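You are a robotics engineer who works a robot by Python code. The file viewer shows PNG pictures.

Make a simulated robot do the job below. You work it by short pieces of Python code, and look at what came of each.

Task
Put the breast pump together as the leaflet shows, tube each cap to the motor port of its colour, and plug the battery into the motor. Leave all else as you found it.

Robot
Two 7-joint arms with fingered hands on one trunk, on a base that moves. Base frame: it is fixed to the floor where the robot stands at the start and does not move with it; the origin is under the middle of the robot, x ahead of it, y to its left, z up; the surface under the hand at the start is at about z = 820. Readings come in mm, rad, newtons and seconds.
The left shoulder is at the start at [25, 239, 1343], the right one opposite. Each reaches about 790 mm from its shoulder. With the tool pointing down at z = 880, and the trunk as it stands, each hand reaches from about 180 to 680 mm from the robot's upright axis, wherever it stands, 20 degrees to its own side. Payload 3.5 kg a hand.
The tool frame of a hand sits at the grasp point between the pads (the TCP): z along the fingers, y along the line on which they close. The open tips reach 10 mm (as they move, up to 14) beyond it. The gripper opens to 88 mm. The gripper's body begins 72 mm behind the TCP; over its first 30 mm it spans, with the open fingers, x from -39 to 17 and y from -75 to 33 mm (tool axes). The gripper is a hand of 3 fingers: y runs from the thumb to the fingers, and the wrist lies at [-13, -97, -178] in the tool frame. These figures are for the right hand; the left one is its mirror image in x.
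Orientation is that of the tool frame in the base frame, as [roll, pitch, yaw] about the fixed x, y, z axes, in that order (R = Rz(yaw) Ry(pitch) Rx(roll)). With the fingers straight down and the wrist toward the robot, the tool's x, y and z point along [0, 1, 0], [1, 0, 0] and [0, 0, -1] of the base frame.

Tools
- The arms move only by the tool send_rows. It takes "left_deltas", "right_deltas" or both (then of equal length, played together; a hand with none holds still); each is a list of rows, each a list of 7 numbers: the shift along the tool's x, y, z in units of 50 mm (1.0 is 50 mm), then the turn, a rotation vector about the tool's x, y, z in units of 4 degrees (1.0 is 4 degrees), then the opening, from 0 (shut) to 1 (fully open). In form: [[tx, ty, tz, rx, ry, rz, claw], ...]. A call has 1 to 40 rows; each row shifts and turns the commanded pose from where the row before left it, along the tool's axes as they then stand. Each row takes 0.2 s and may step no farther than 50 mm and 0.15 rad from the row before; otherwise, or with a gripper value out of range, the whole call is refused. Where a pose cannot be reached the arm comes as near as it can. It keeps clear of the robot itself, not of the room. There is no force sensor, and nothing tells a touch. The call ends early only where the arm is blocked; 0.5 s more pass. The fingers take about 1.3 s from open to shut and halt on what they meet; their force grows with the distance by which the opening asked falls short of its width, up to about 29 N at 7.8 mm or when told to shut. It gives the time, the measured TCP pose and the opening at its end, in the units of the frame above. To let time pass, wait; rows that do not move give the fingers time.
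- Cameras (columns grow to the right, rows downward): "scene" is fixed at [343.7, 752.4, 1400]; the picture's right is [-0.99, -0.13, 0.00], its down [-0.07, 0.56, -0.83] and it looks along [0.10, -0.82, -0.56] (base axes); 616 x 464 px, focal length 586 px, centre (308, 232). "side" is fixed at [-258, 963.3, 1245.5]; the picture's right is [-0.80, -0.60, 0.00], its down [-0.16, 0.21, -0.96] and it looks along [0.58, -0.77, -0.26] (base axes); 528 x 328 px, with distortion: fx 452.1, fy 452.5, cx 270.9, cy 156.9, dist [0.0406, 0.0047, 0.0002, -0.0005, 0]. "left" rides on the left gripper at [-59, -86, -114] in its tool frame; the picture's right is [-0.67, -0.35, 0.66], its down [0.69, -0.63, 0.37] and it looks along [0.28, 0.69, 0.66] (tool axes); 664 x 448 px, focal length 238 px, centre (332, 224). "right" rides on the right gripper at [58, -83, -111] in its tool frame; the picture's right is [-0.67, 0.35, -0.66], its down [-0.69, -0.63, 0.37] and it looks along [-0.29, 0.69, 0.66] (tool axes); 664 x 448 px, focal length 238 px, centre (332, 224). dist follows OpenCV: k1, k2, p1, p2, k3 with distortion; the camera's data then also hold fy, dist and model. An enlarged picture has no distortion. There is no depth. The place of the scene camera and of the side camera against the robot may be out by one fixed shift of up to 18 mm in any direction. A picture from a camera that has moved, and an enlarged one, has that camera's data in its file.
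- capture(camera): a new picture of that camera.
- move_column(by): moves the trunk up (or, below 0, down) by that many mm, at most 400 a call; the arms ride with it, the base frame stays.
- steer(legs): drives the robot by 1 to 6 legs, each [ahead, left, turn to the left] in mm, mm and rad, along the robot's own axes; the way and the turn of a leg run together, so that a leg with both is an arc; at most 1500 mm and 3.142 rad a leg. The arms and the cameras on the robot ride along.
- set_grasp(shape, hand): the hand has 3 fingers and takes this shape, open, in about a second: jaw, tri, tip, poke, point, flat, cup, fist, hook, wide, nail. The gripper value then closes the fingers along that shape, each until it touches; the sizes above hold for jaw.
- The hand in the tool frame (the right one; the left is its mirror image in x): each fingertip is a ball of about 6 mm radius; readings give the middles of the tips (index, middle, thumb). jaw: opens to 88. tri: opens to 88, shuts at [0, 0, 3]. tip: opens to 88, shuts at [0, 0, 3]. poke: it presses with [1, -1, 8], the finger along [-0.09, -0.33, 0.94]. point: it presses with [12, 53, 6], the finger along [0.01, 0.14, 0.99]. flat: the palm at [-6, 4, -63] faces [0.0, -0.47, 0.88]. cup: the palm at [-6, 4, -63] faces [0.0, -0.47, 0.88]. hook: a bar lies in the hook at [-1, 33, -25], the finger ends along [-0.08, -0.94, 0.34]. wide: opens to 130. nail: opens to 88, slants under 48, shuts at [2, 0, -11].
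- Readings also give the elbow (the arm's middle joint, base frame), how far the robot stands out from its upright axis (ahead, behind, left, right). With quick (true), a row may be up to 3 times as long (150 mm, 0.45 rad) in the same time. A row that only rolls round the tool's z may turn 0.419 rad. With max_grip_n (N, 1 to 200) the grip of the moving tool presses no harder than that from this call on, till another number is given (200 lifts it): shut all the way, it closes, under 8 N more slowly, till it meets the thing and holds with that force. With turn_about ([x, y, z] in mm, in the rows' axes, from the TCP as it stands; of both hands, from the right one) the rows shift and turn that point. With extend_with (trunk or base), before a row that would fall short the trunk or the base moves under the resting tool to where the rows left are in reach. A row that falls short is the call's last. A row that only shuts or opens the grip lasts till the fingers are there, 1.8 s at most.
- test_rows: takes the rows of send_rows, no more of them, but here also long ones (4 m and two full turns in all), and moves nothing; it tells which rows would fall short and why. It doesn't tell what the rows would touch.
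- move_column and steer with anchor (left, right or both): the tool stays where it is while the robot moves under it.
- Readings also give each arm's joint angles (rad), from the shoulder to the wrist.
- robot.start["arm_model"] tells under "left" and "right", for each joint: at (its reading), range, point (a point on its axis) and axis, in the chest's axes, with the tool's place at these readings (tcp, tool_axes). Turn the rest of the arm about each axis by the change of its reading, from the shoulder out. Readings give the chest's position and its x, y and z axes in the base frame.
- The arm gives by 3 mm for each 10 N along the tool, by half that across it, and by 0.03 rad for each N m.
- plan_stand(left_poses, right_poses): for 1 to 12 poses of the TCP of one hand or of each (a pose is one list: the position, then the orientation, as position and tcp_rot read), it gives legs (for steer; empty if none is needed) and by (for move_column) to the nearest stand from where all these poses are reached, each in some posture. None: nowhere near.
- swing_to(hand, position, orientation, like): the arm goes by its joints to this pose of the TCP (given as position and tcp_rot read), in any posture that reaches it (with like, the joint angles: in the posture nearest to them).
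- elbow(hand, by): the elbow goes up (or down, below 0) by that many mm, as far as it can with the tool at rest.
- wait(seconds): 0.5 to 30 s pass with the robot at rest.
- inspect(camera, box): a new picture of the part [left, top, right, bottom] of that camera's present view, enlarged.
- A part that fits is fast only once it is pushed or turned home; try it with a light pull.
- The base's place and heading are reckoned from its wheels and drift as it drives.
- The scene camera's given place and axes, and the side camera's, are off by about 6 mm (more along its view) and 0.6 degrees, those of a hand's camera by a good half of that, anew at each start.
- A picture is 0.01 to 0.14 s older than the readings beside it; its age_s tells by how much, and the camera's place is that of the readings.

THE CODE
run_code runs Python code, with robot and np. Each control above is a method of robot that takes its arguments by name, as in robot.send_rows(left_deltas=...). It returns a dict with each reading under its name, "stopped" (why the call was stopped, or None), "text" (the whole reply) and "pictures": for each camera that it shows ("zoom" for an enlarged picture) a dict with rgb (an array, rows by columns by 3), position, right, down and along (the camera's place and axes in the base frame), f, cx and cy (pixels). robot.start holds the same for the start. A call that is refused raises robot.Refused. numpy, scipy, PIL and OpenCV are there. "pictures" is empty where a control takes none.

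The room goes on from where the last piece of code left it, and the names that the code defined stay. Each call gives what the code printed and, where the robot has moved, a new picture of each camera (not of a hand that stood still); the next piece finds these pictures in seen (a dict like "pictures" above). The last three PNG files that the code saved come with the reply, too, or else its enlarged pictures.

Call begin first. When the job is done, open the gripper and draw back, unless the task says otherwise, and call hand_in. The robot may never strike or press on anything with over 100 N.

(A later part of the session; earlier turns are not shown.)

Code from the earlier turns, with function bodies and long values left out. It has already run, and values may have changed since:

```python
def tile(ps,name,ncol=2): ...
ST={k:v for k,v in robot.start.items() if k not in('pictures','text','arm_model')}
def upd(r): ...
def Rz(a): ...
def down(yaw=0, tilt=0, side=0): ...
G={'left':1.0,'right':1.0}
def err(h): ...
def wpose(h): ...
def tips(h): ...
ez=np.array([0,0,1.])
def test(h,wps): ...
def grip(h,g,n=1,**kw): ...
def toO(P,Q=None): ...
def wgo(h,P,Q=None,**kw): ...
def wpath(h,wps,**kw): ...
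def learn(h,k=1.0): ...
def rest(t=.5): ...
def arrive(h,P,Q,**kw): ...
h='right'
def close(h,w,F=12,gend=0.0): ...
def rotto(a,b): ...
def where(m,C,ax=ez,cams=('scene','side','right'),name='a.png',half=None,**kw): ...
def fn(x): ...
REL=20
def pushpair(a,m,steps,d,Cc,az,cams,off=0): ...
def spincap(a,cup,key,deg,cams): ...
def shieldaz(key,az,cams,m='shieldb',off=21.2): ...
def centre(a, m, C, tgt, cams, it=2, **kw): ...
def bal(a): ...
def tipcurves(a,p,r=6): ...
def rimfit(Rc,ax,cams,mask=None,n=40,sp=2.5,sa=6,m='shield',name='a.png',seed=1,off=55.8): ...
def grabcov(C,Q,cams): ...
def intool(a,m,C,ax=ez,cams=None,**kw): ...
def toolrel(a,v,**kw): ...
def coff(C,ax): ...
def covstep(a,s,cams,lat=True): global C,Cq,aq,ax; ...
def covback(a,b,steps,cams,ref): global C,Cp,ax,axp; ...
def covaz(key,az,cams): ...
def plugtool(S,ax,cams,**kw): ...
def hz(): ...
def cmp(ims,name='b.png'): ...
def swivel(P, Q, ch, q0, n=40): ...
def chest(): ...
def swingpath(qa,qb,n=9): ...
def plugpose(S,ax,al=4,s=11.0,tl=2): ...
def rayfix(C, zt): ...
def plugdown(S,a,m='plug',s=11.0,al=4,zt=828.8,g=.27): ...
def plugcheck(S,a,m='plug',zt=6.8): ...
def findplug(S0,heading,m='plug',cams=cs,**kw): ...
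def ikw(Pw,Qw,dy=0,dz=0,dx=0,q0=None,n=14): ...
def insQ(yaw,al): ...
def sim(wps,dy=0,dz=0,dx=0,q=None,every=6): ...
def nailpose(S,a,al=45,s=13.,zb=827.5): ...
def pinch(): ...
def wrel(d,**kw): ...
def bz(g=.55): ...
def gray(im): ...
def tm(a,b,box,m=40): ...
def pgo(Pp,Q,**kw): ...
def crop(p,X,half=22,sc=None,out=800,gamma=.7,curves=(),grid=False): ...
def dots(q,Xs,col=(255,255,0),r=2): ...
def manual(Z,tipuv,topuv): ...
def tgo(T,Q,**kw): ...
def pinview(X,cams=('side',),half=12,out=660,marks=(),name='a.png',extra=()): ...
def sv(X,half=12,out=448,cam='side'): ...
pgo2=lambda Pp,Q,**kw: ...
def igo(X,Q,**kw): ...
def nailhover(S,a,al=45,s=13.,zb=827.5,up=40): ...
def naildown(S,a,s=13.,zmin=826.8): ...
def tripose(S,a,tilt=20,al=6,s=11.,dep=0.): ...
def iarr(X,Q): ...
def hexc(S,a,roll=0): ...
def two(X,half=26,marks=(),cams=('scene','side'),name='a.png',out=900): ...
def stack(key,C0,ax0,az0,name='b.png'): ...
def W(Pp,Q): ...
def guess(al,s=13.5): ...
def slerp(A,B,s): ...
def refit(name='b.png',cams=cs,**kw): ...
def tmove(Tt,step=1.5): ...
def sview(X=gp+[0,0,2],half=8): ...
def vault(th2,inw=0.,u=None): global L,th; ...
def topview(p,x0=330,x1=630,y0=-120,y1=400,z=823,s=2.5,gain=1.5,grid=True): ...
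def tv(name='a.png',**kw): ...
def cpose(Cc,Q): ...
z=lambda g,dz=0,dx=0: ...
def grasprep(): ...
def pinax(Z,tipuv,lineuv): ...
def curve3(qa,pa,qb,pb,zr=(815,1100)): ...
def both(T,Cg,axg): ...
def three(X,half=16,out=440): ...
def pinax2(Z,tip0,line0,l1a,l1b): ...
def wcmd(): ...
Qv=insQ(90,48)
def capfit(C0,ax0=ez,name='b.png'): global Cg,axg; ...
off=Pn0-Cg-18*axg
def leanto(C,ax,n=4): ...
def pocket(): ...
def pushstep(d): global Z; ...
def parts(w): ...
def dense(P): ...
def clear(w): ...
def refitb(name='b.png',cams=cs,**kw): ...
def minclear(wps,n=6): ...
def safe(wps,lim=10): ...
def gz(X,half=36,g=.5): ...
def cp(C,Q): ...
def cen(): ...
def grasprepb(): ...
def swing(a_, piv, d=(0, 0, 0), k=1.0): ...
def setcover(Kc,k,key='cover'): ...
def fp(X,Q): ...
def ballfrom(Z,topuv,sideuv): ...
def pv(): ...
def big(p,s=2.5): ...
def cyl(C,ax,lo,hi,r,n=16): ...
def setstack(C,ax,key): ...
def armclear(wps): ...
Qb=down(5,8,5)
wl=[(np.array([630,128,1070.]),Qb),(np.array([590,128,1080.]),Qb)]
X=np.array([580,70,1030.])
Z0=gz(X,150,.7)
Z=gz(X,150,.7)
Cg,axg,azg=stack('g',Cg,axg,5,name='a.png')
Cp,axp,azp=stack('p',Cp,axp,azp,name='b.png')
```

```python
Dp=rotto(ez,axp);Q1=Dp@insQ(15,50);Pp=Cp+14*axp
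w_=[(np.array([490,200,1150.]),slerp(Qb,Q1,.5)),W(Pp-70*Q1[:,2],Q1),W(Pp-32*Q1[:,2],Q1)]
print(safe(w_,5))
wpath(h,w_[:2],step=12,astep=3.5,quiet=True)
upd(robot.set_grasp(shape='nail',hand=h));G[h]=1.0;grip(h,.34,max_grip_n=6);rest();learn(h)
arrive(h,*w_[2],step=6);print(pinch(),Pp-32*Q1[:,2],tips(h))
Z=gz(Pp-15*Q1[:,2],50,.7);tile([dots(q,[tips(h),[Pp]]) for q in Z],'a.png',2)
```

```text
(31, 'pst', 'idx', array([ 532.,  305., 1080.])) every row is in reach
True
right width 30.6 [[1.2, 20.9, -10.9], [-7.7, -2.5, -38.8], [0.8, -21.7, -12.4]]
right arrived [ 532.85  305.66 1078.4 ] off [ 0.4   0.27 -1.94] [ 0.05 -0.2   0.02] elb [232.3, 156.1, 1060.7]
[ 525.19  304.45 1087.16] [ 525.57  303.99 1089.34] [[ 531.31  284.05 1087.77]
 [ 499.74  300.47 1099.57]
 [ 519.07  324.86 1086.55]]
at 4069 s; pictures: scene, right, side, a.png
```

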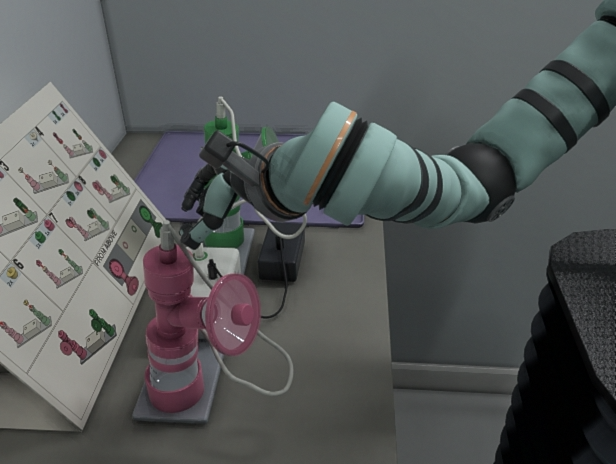

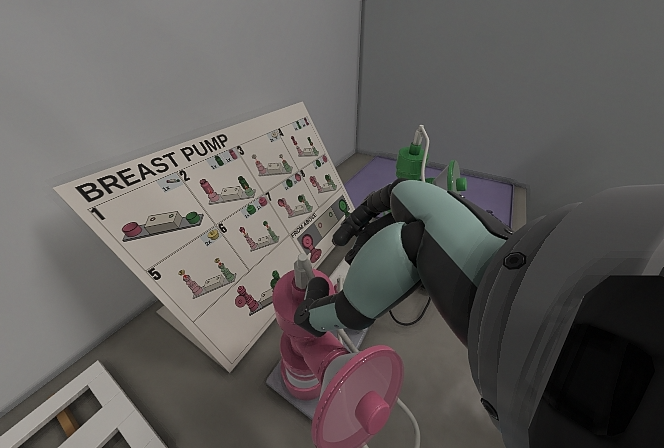

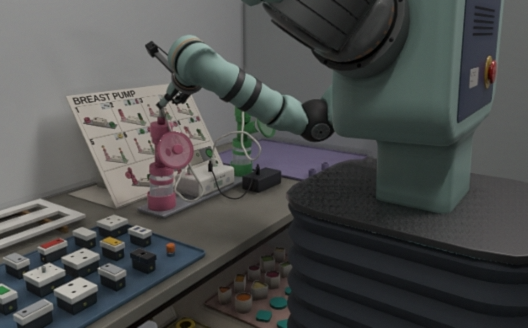

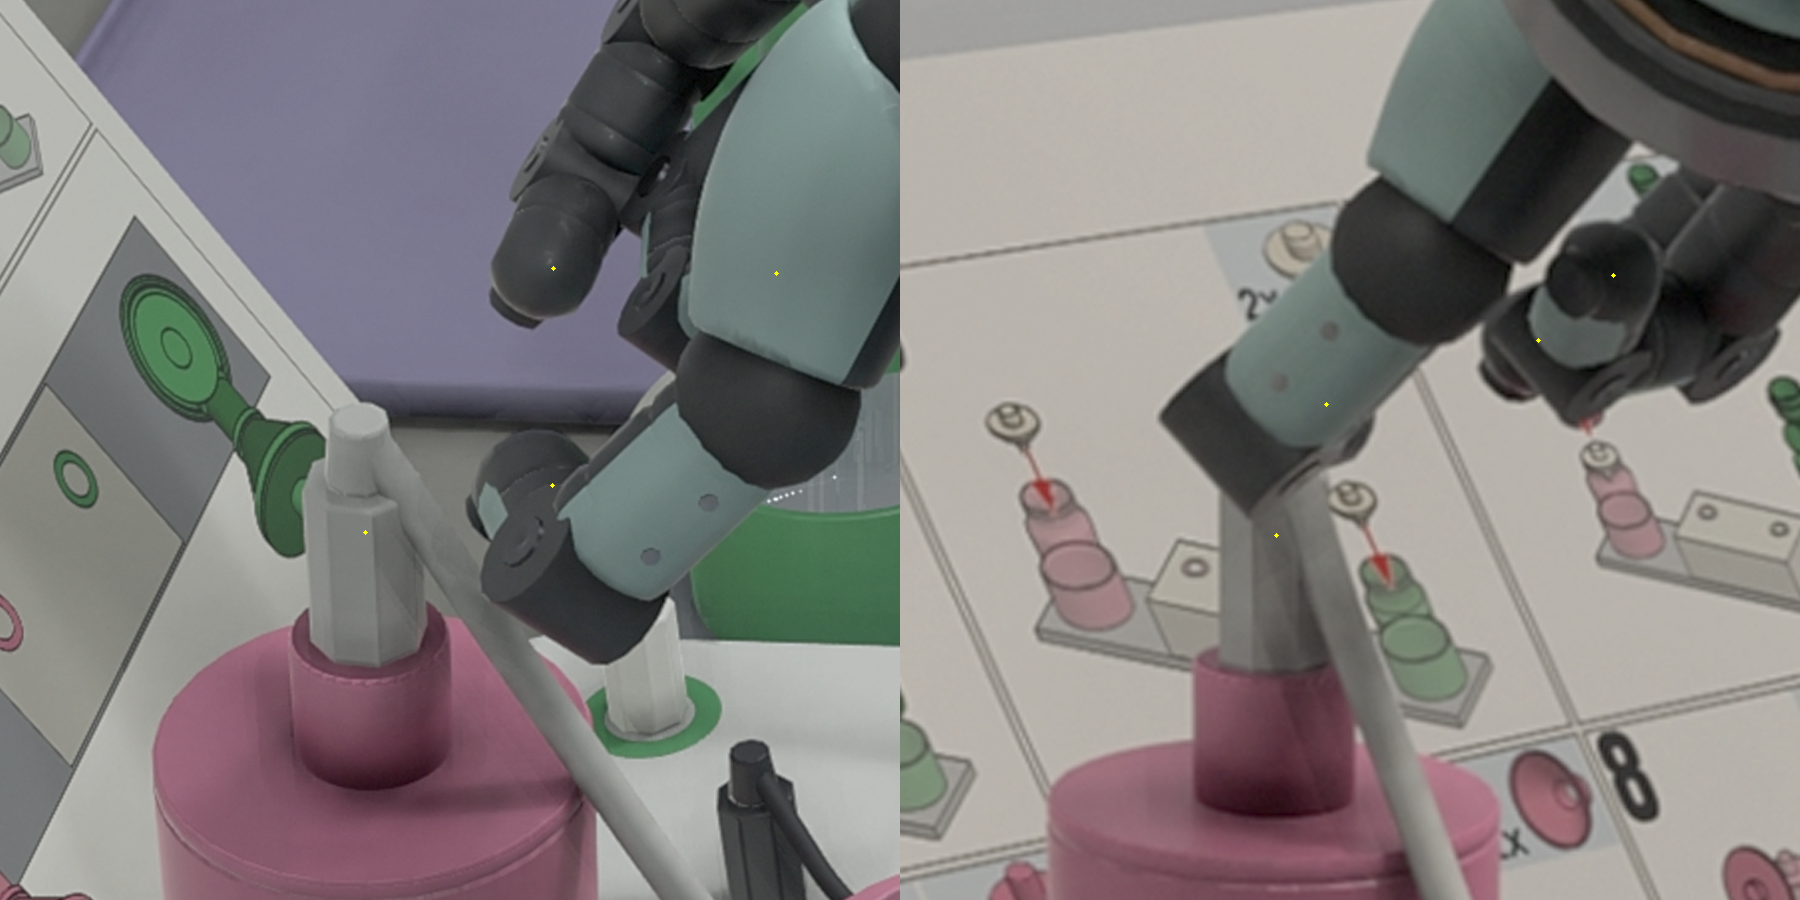

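```python
wgo(h,*W(Pp+[0,0,1],Q1),step=4,astep=2,quiet=True);rest();print(pinch(),Pp,tips(h))
Z=gz(Pp,40,.7);tile([dots(q,[tips(h),[Pp]]) for q in Z]+[bz()],'a.png',2)
```

```text
[ 547.57  307.9  1067.43] [ 548.07  308.9  1067.12] [[ 553.64  287.48 1068.07]
 [ 522.23  304.03 1080.09]
 [ 541.49  328.32 1066.79]]
at 4072 s; pictures: scene, right, side, a.png
```

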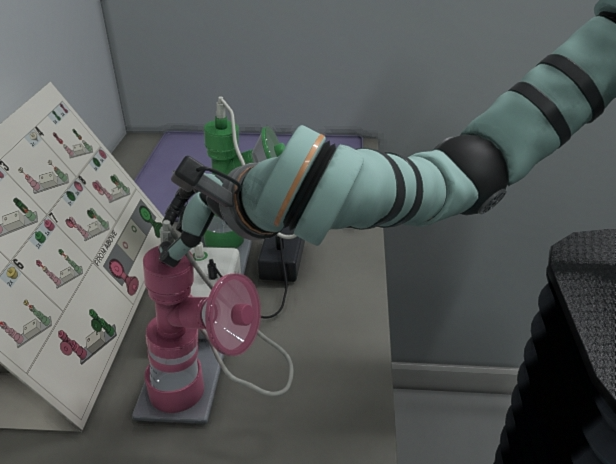

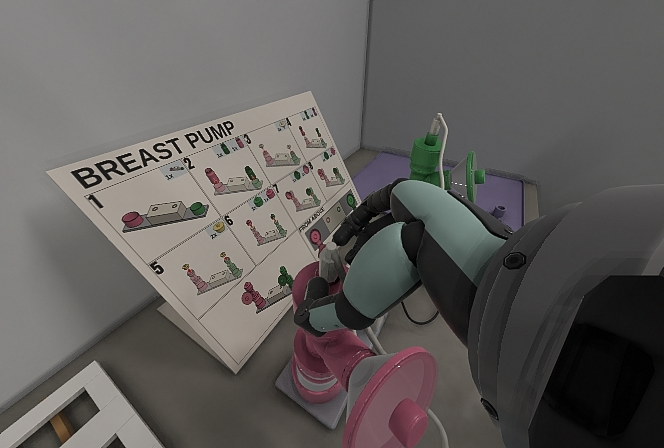

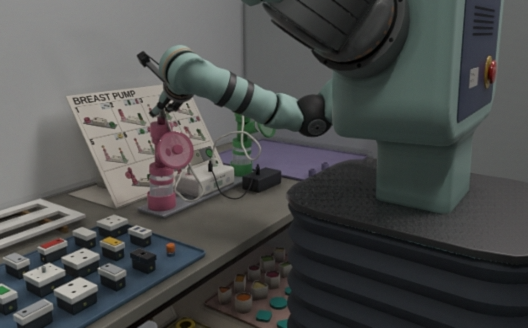

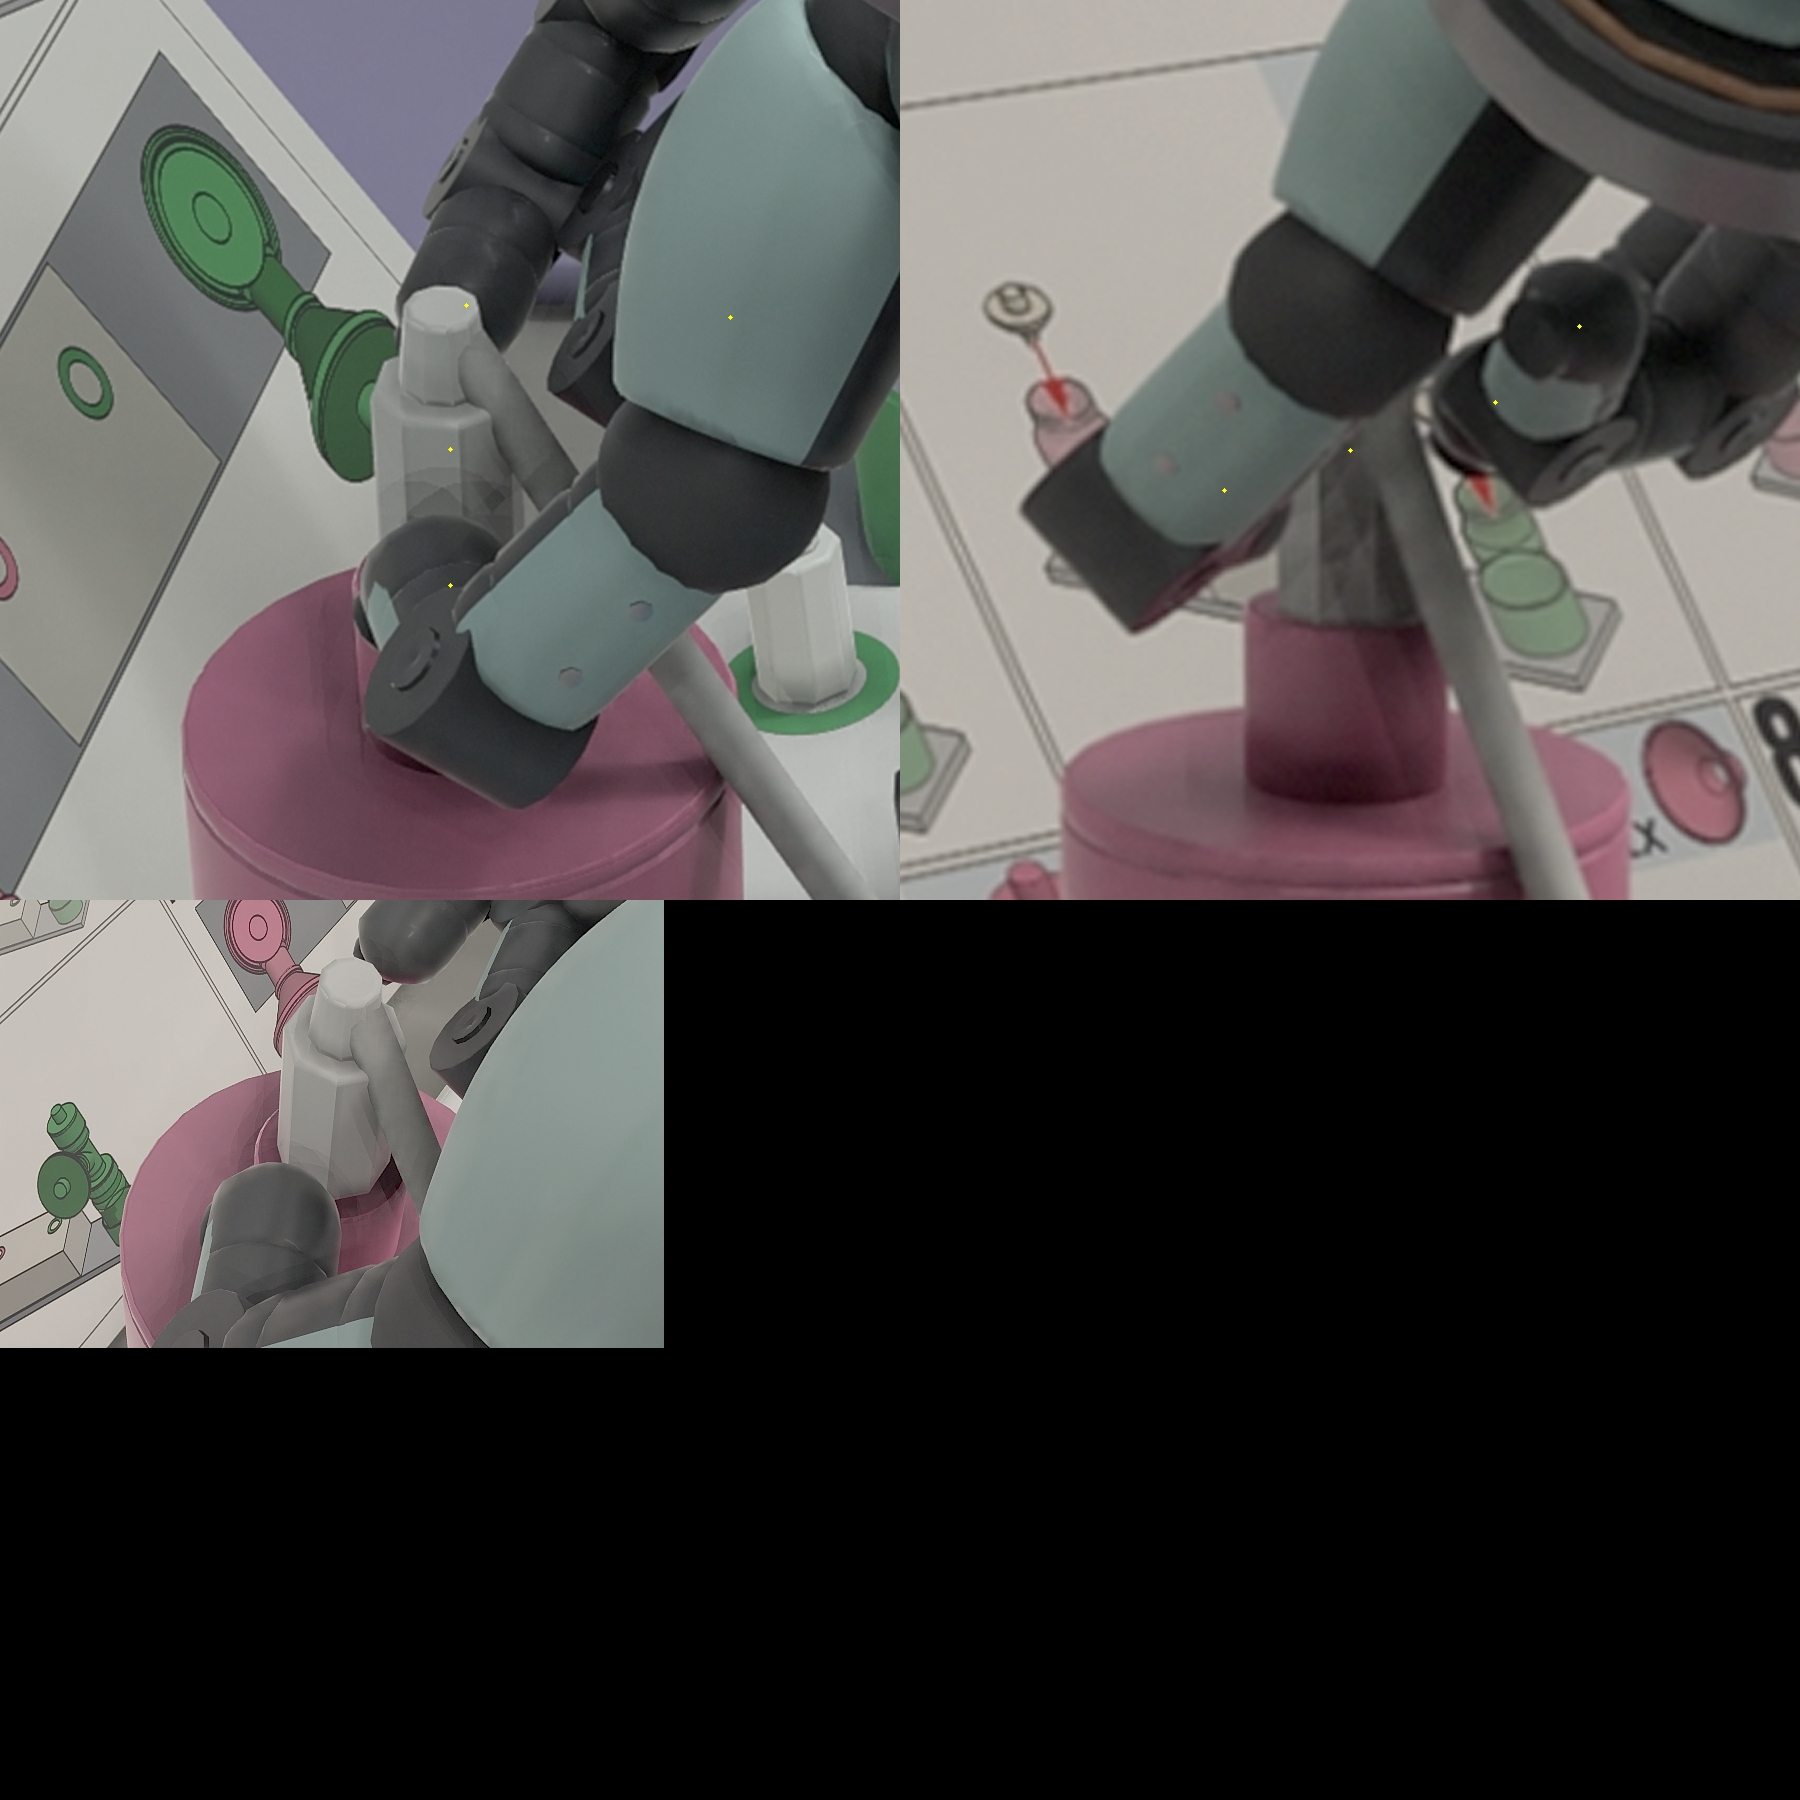

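```python
wgo(h,*W(Pp+[.8,.8,-1],Q1),step=2,quiet=True);rest();e0=err(h)[0]
close(h,11,F=8);rest();print(pinch(),err(h)[0]-e0)
Z=gz(Pp,40,.7);tile([dots(q,[tips(h),[Pp]]) for q in Z]+[bz()],'a.png',2)
Cp,axp=where('cap',Cp,axp,cams=('scene','side'),name='b.png',n=24,sp=2,sa=1.2,ranges=(4,2.5,1.5,1,.6))
```

```text
right closed 9.9 [[3.4, 9.7, -11.2], [-7.0, -2.7, -47.0], [2.2, -12.1, -12.1]]
[ 548.99  309.24 1067.6 ] [0. 0. 0.]
cap score 176/382 C [ 549.73  307.93 1053.2 ] ax [-6.01  0.53 83.97]
at 4077 s; pictures: scene, right, side, a.png, b.png
```

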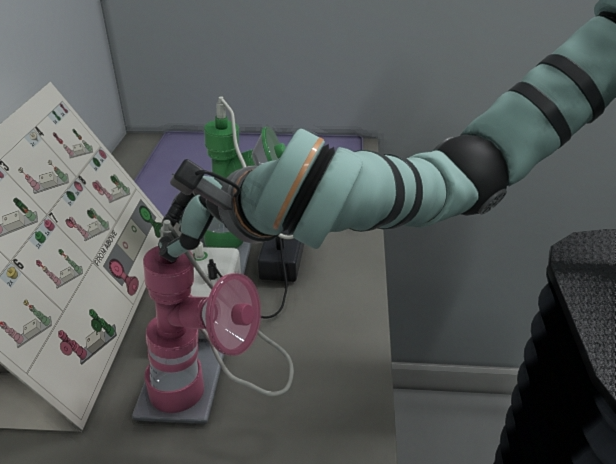

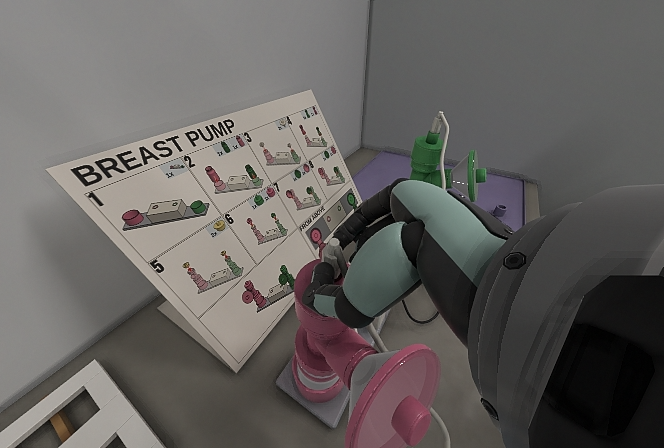

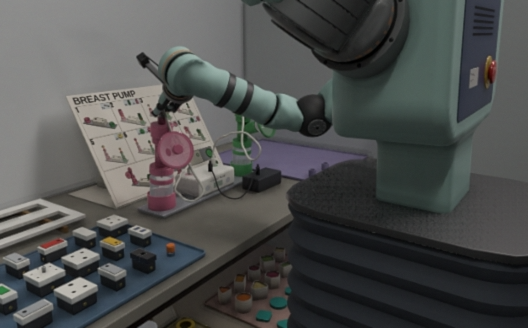

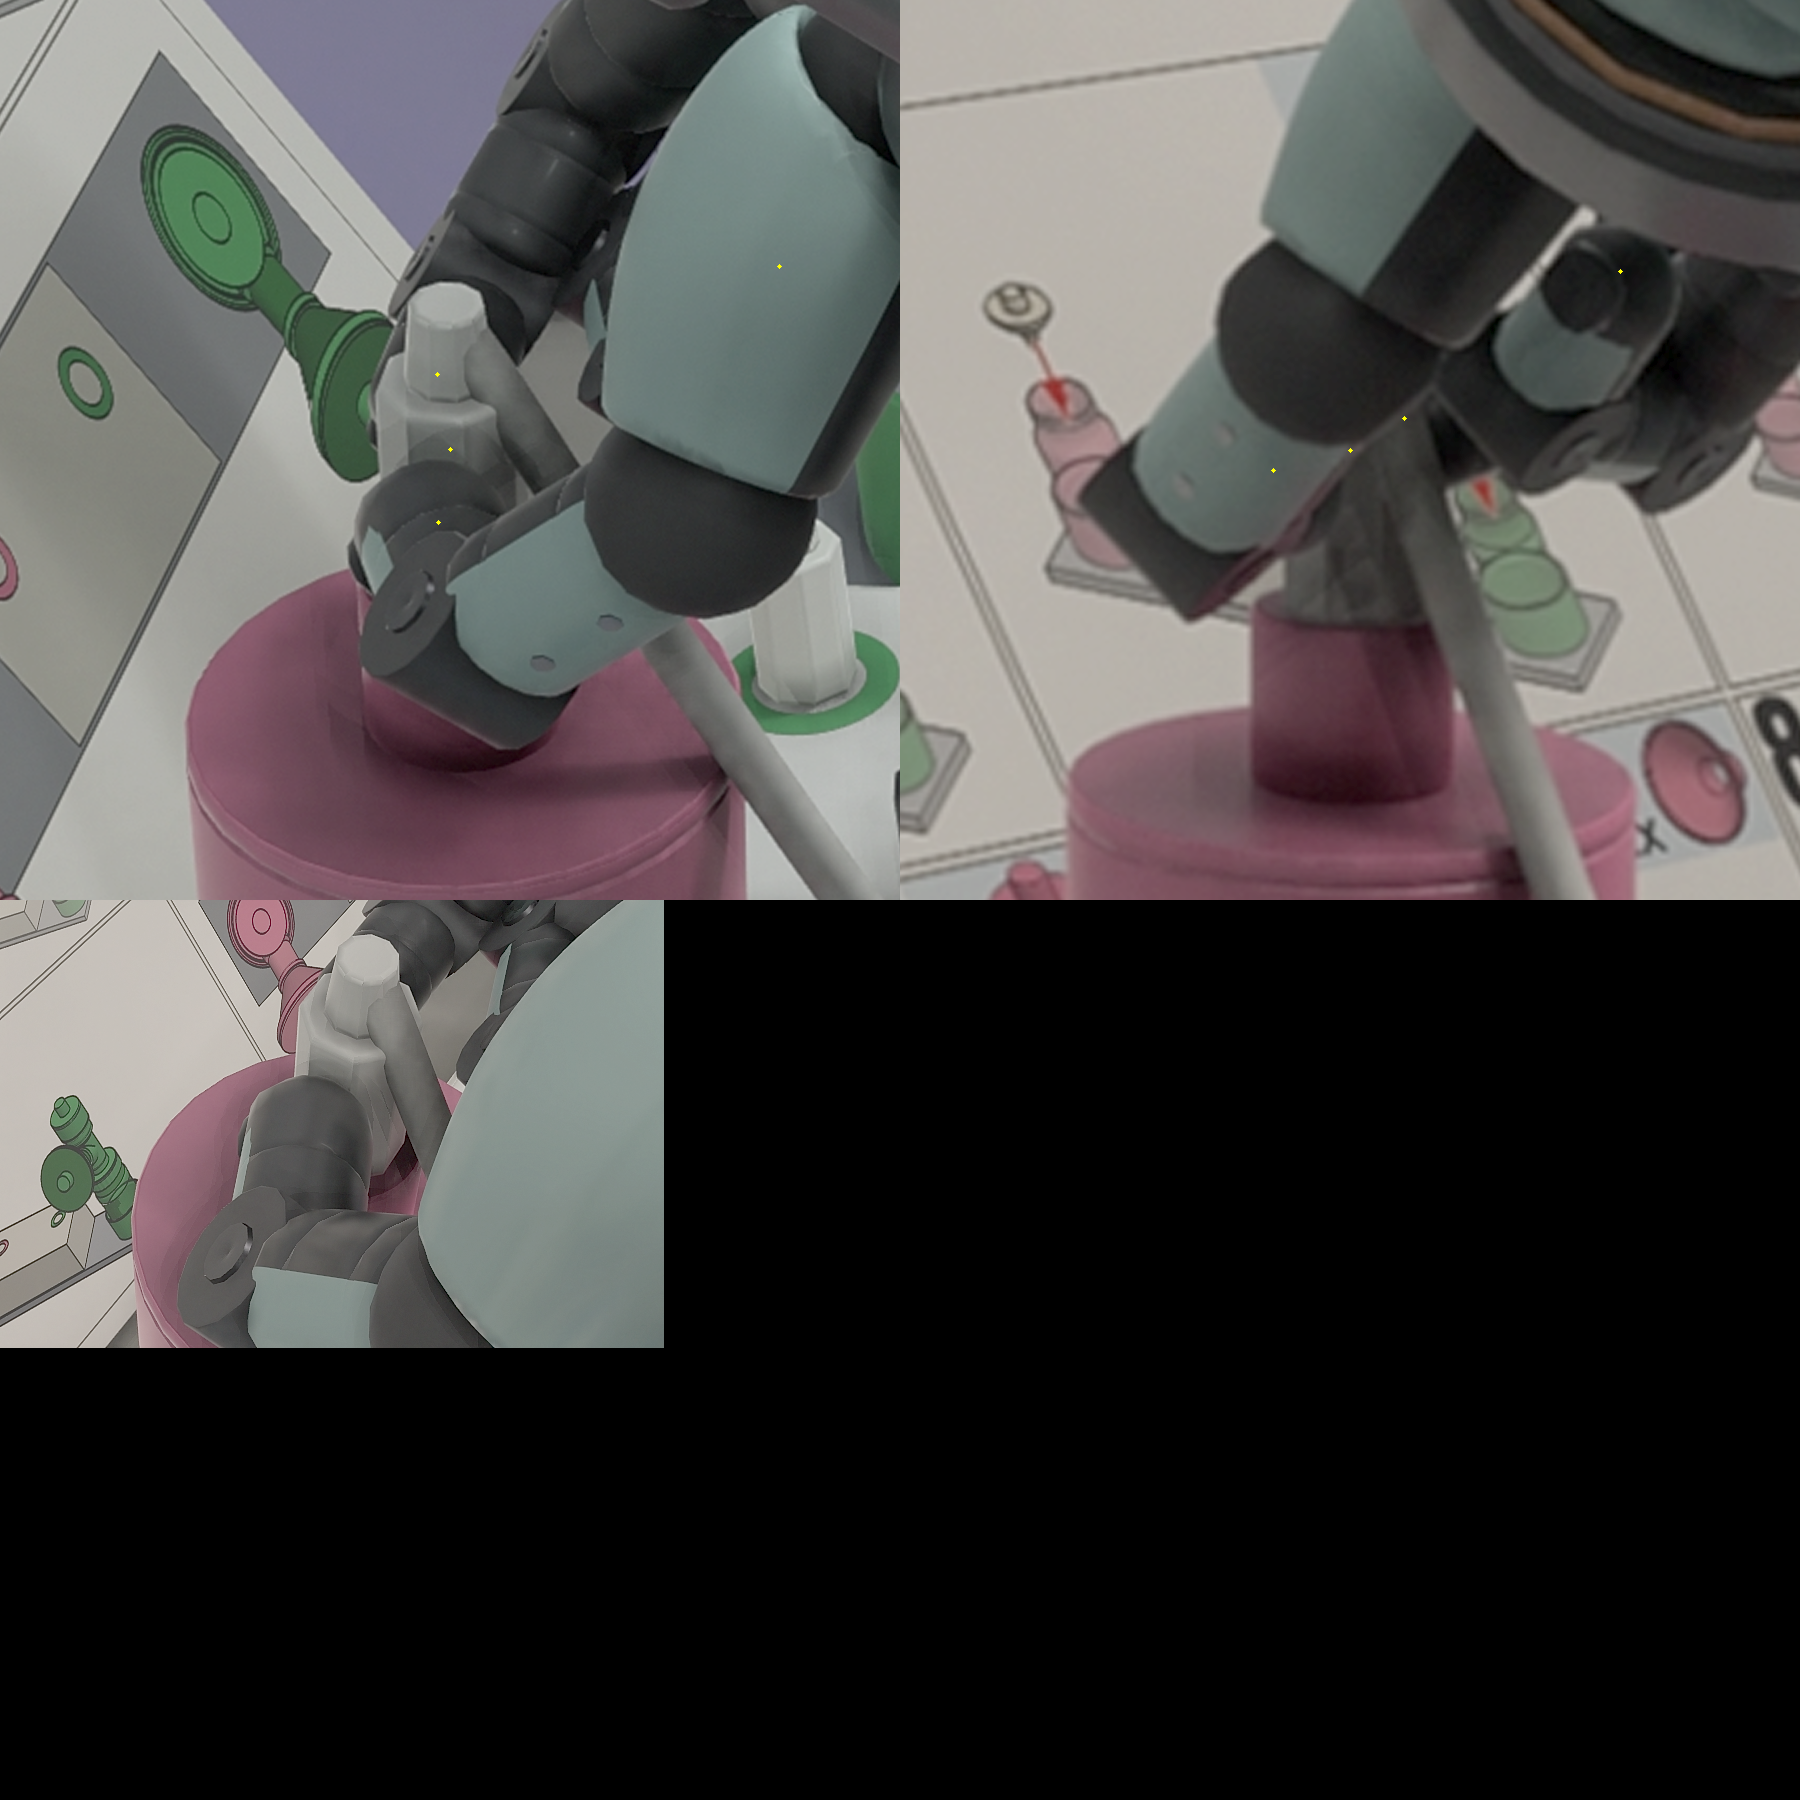

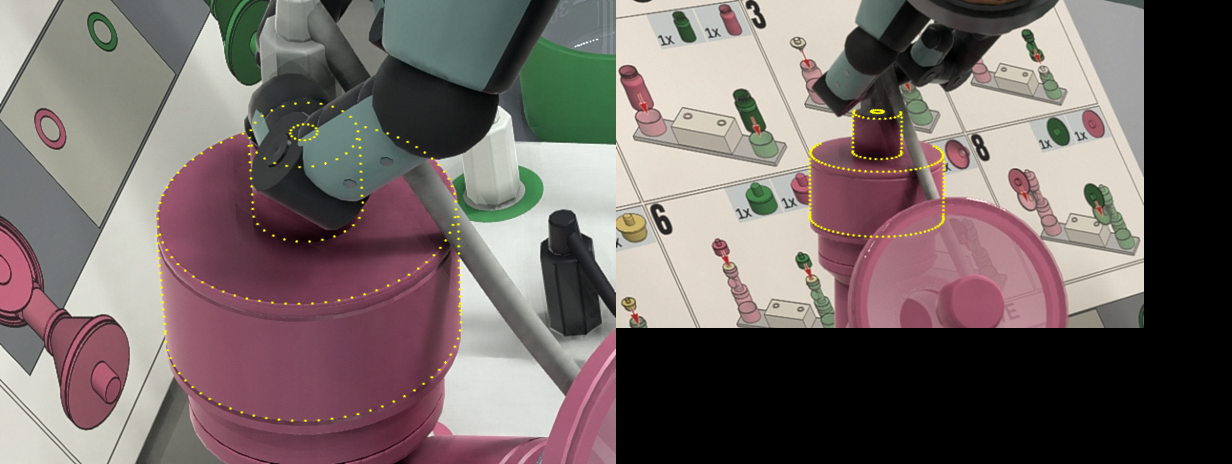

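```python
def hold(C,ax):
    global REL,CUR
    learn(h);p,R_=wpose(h);D=rotto(ez,ax);REL=(D.T@(p-C),D.T@R_);CUR=(np.array(C,float),np.array(ax,float),0.)
def stackto(C,ax=ez,yw=0.,n=5,step=2.5,astep=1.2):
    global CUR
    C=np.array(C,float);ax=np.array(ax,float)/np.linalg.norm(ax);w=[]
    for s in np.linspace(0,1,n+1)[1:]:
        c=CUR[0]+(C-CUR[0])*s;a_=CUR[1]+(ax-CUR[1])*s;D=rotto(ez,a_/np.linalg.norm(a_))@Rz(CUR[2]+(yw-CUR[2])*s);w.append((c+D@REL[0],D@REL[1]))
    t=test(h,[toO(*x) for x in w])
    if not t.startswith('every'): print(t);return
    wpath(h,w,step=step,astep=astep,quiet=True);rest();CUR=(C,ax,yw);print('pose err',wpose(h)[0]-w[-1][0],'width',ST['right_width'])
hold(Cp,axp)
stackto((573,305,1052.4));stackto((573,305,1052.4),yw=22)
Cp,axp,azp=stack('p',CUR[0],ez,4,name='b.png')
```

```text
pose err [ 0.01 -0.65 -0.18] width 10.3
pose err [-0.15 -1.49 -1.38] width 10.1
cap score 185/375 C [ 573.44  303.05 1052.14] ax [ 0.32 -0.52 89.39]
cov score 57/339 C [ 479.32  302.86 1006.92] ax [-64.51  -1.08  25.47]
az 0.4 base [572.2  305.06 830.16]
  along -52.1 lateral [0.35 0.   0.76] angle 0.5
at 4085 s; pictures: scene, right, side, b.png, c.png
```

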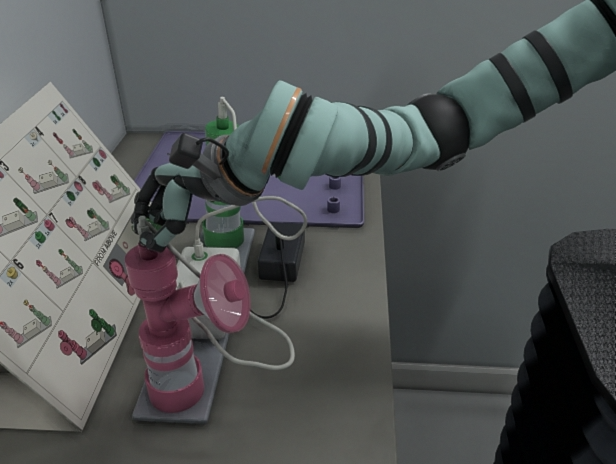

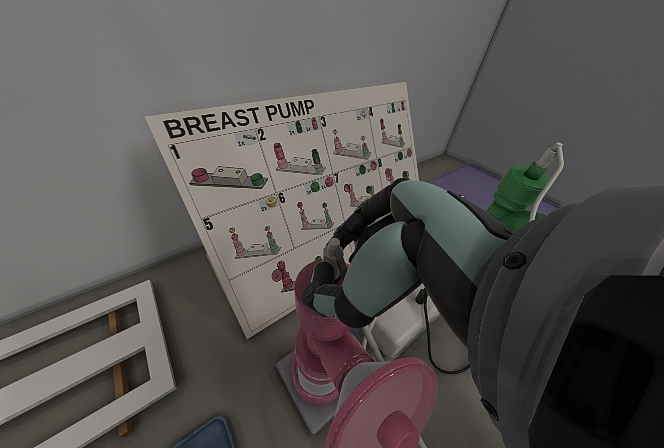

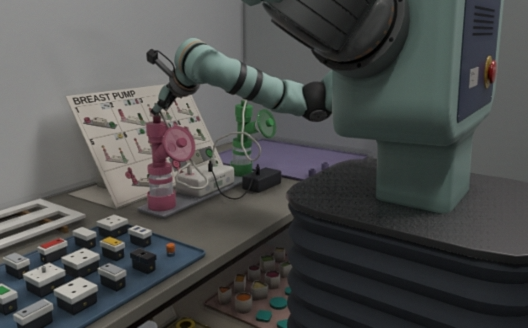

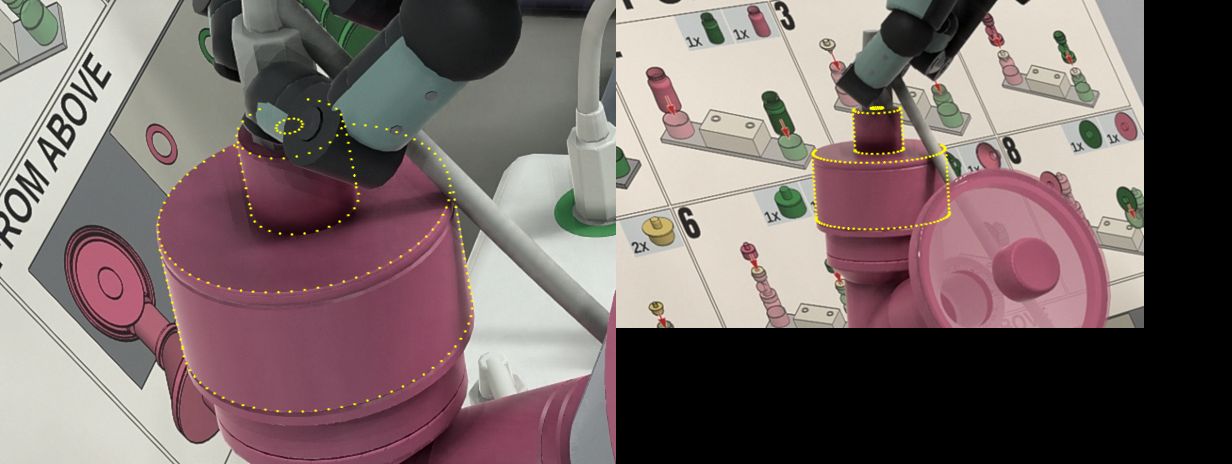

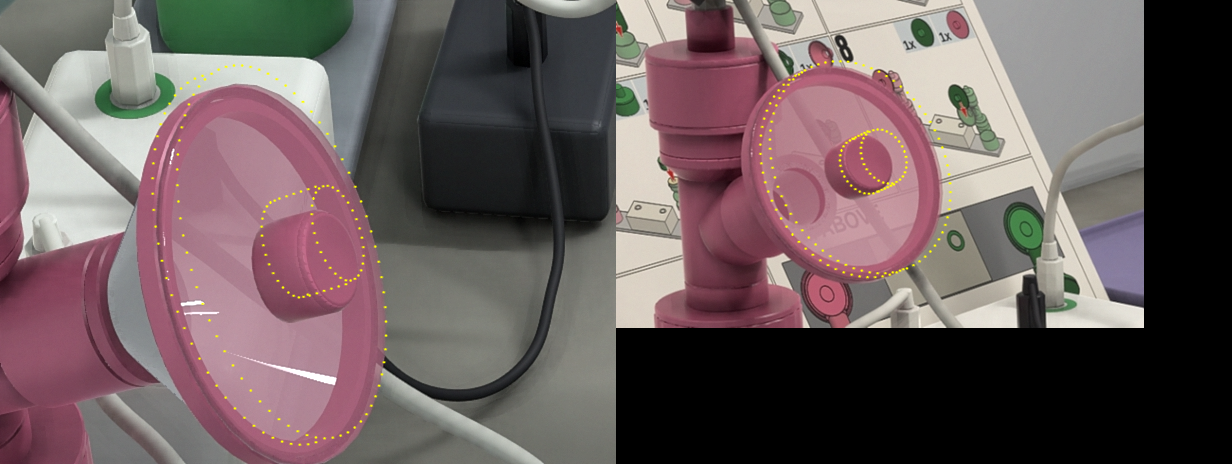

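```python
Cp,axp,azp=stack('p',Cp,axp,-4,name='b.png')
learn(h,.7);stackto((573,305,1052.4),yw=38);learn(h,.7)
Cp,axp,azp=stack('p',Cp,axp,azp+15,name='b.png');tile(gz(Cp+[0,0,14],40,.7)+[bz()],'a.png',2)
```

```text
cap score 179/375 C [ 573.53  303.1  1052.18] ax [ 0.45 -0.39 89.4 ]
cov score 177/340 C [ 479.4   310.99 1006.21] ax [-64.43   4.26  25.16]
az -4.6 base [571.79 304.63 830.19]
  along -51.8 lateral [-0.07  0.01 -0.15] angle 0.4
pose err [-0.07  0.49  0.02] width 9.4
cap score 201/375 C [ 573.16  304.55 1052.24] ax [ 0.35 -0.37 89.49]
cov score 143/330 C [ 479.43  297.04 1006.01] ax [-63.28  -6.19  25.89]
az 4.8 base [571.79 305.98 830.25]
  along -51.5 lateral [-0.02 -0.   -0.04] angle 1.8
at 4089 s; pictures: scene, right, side, b.png, c.png, a.png
```

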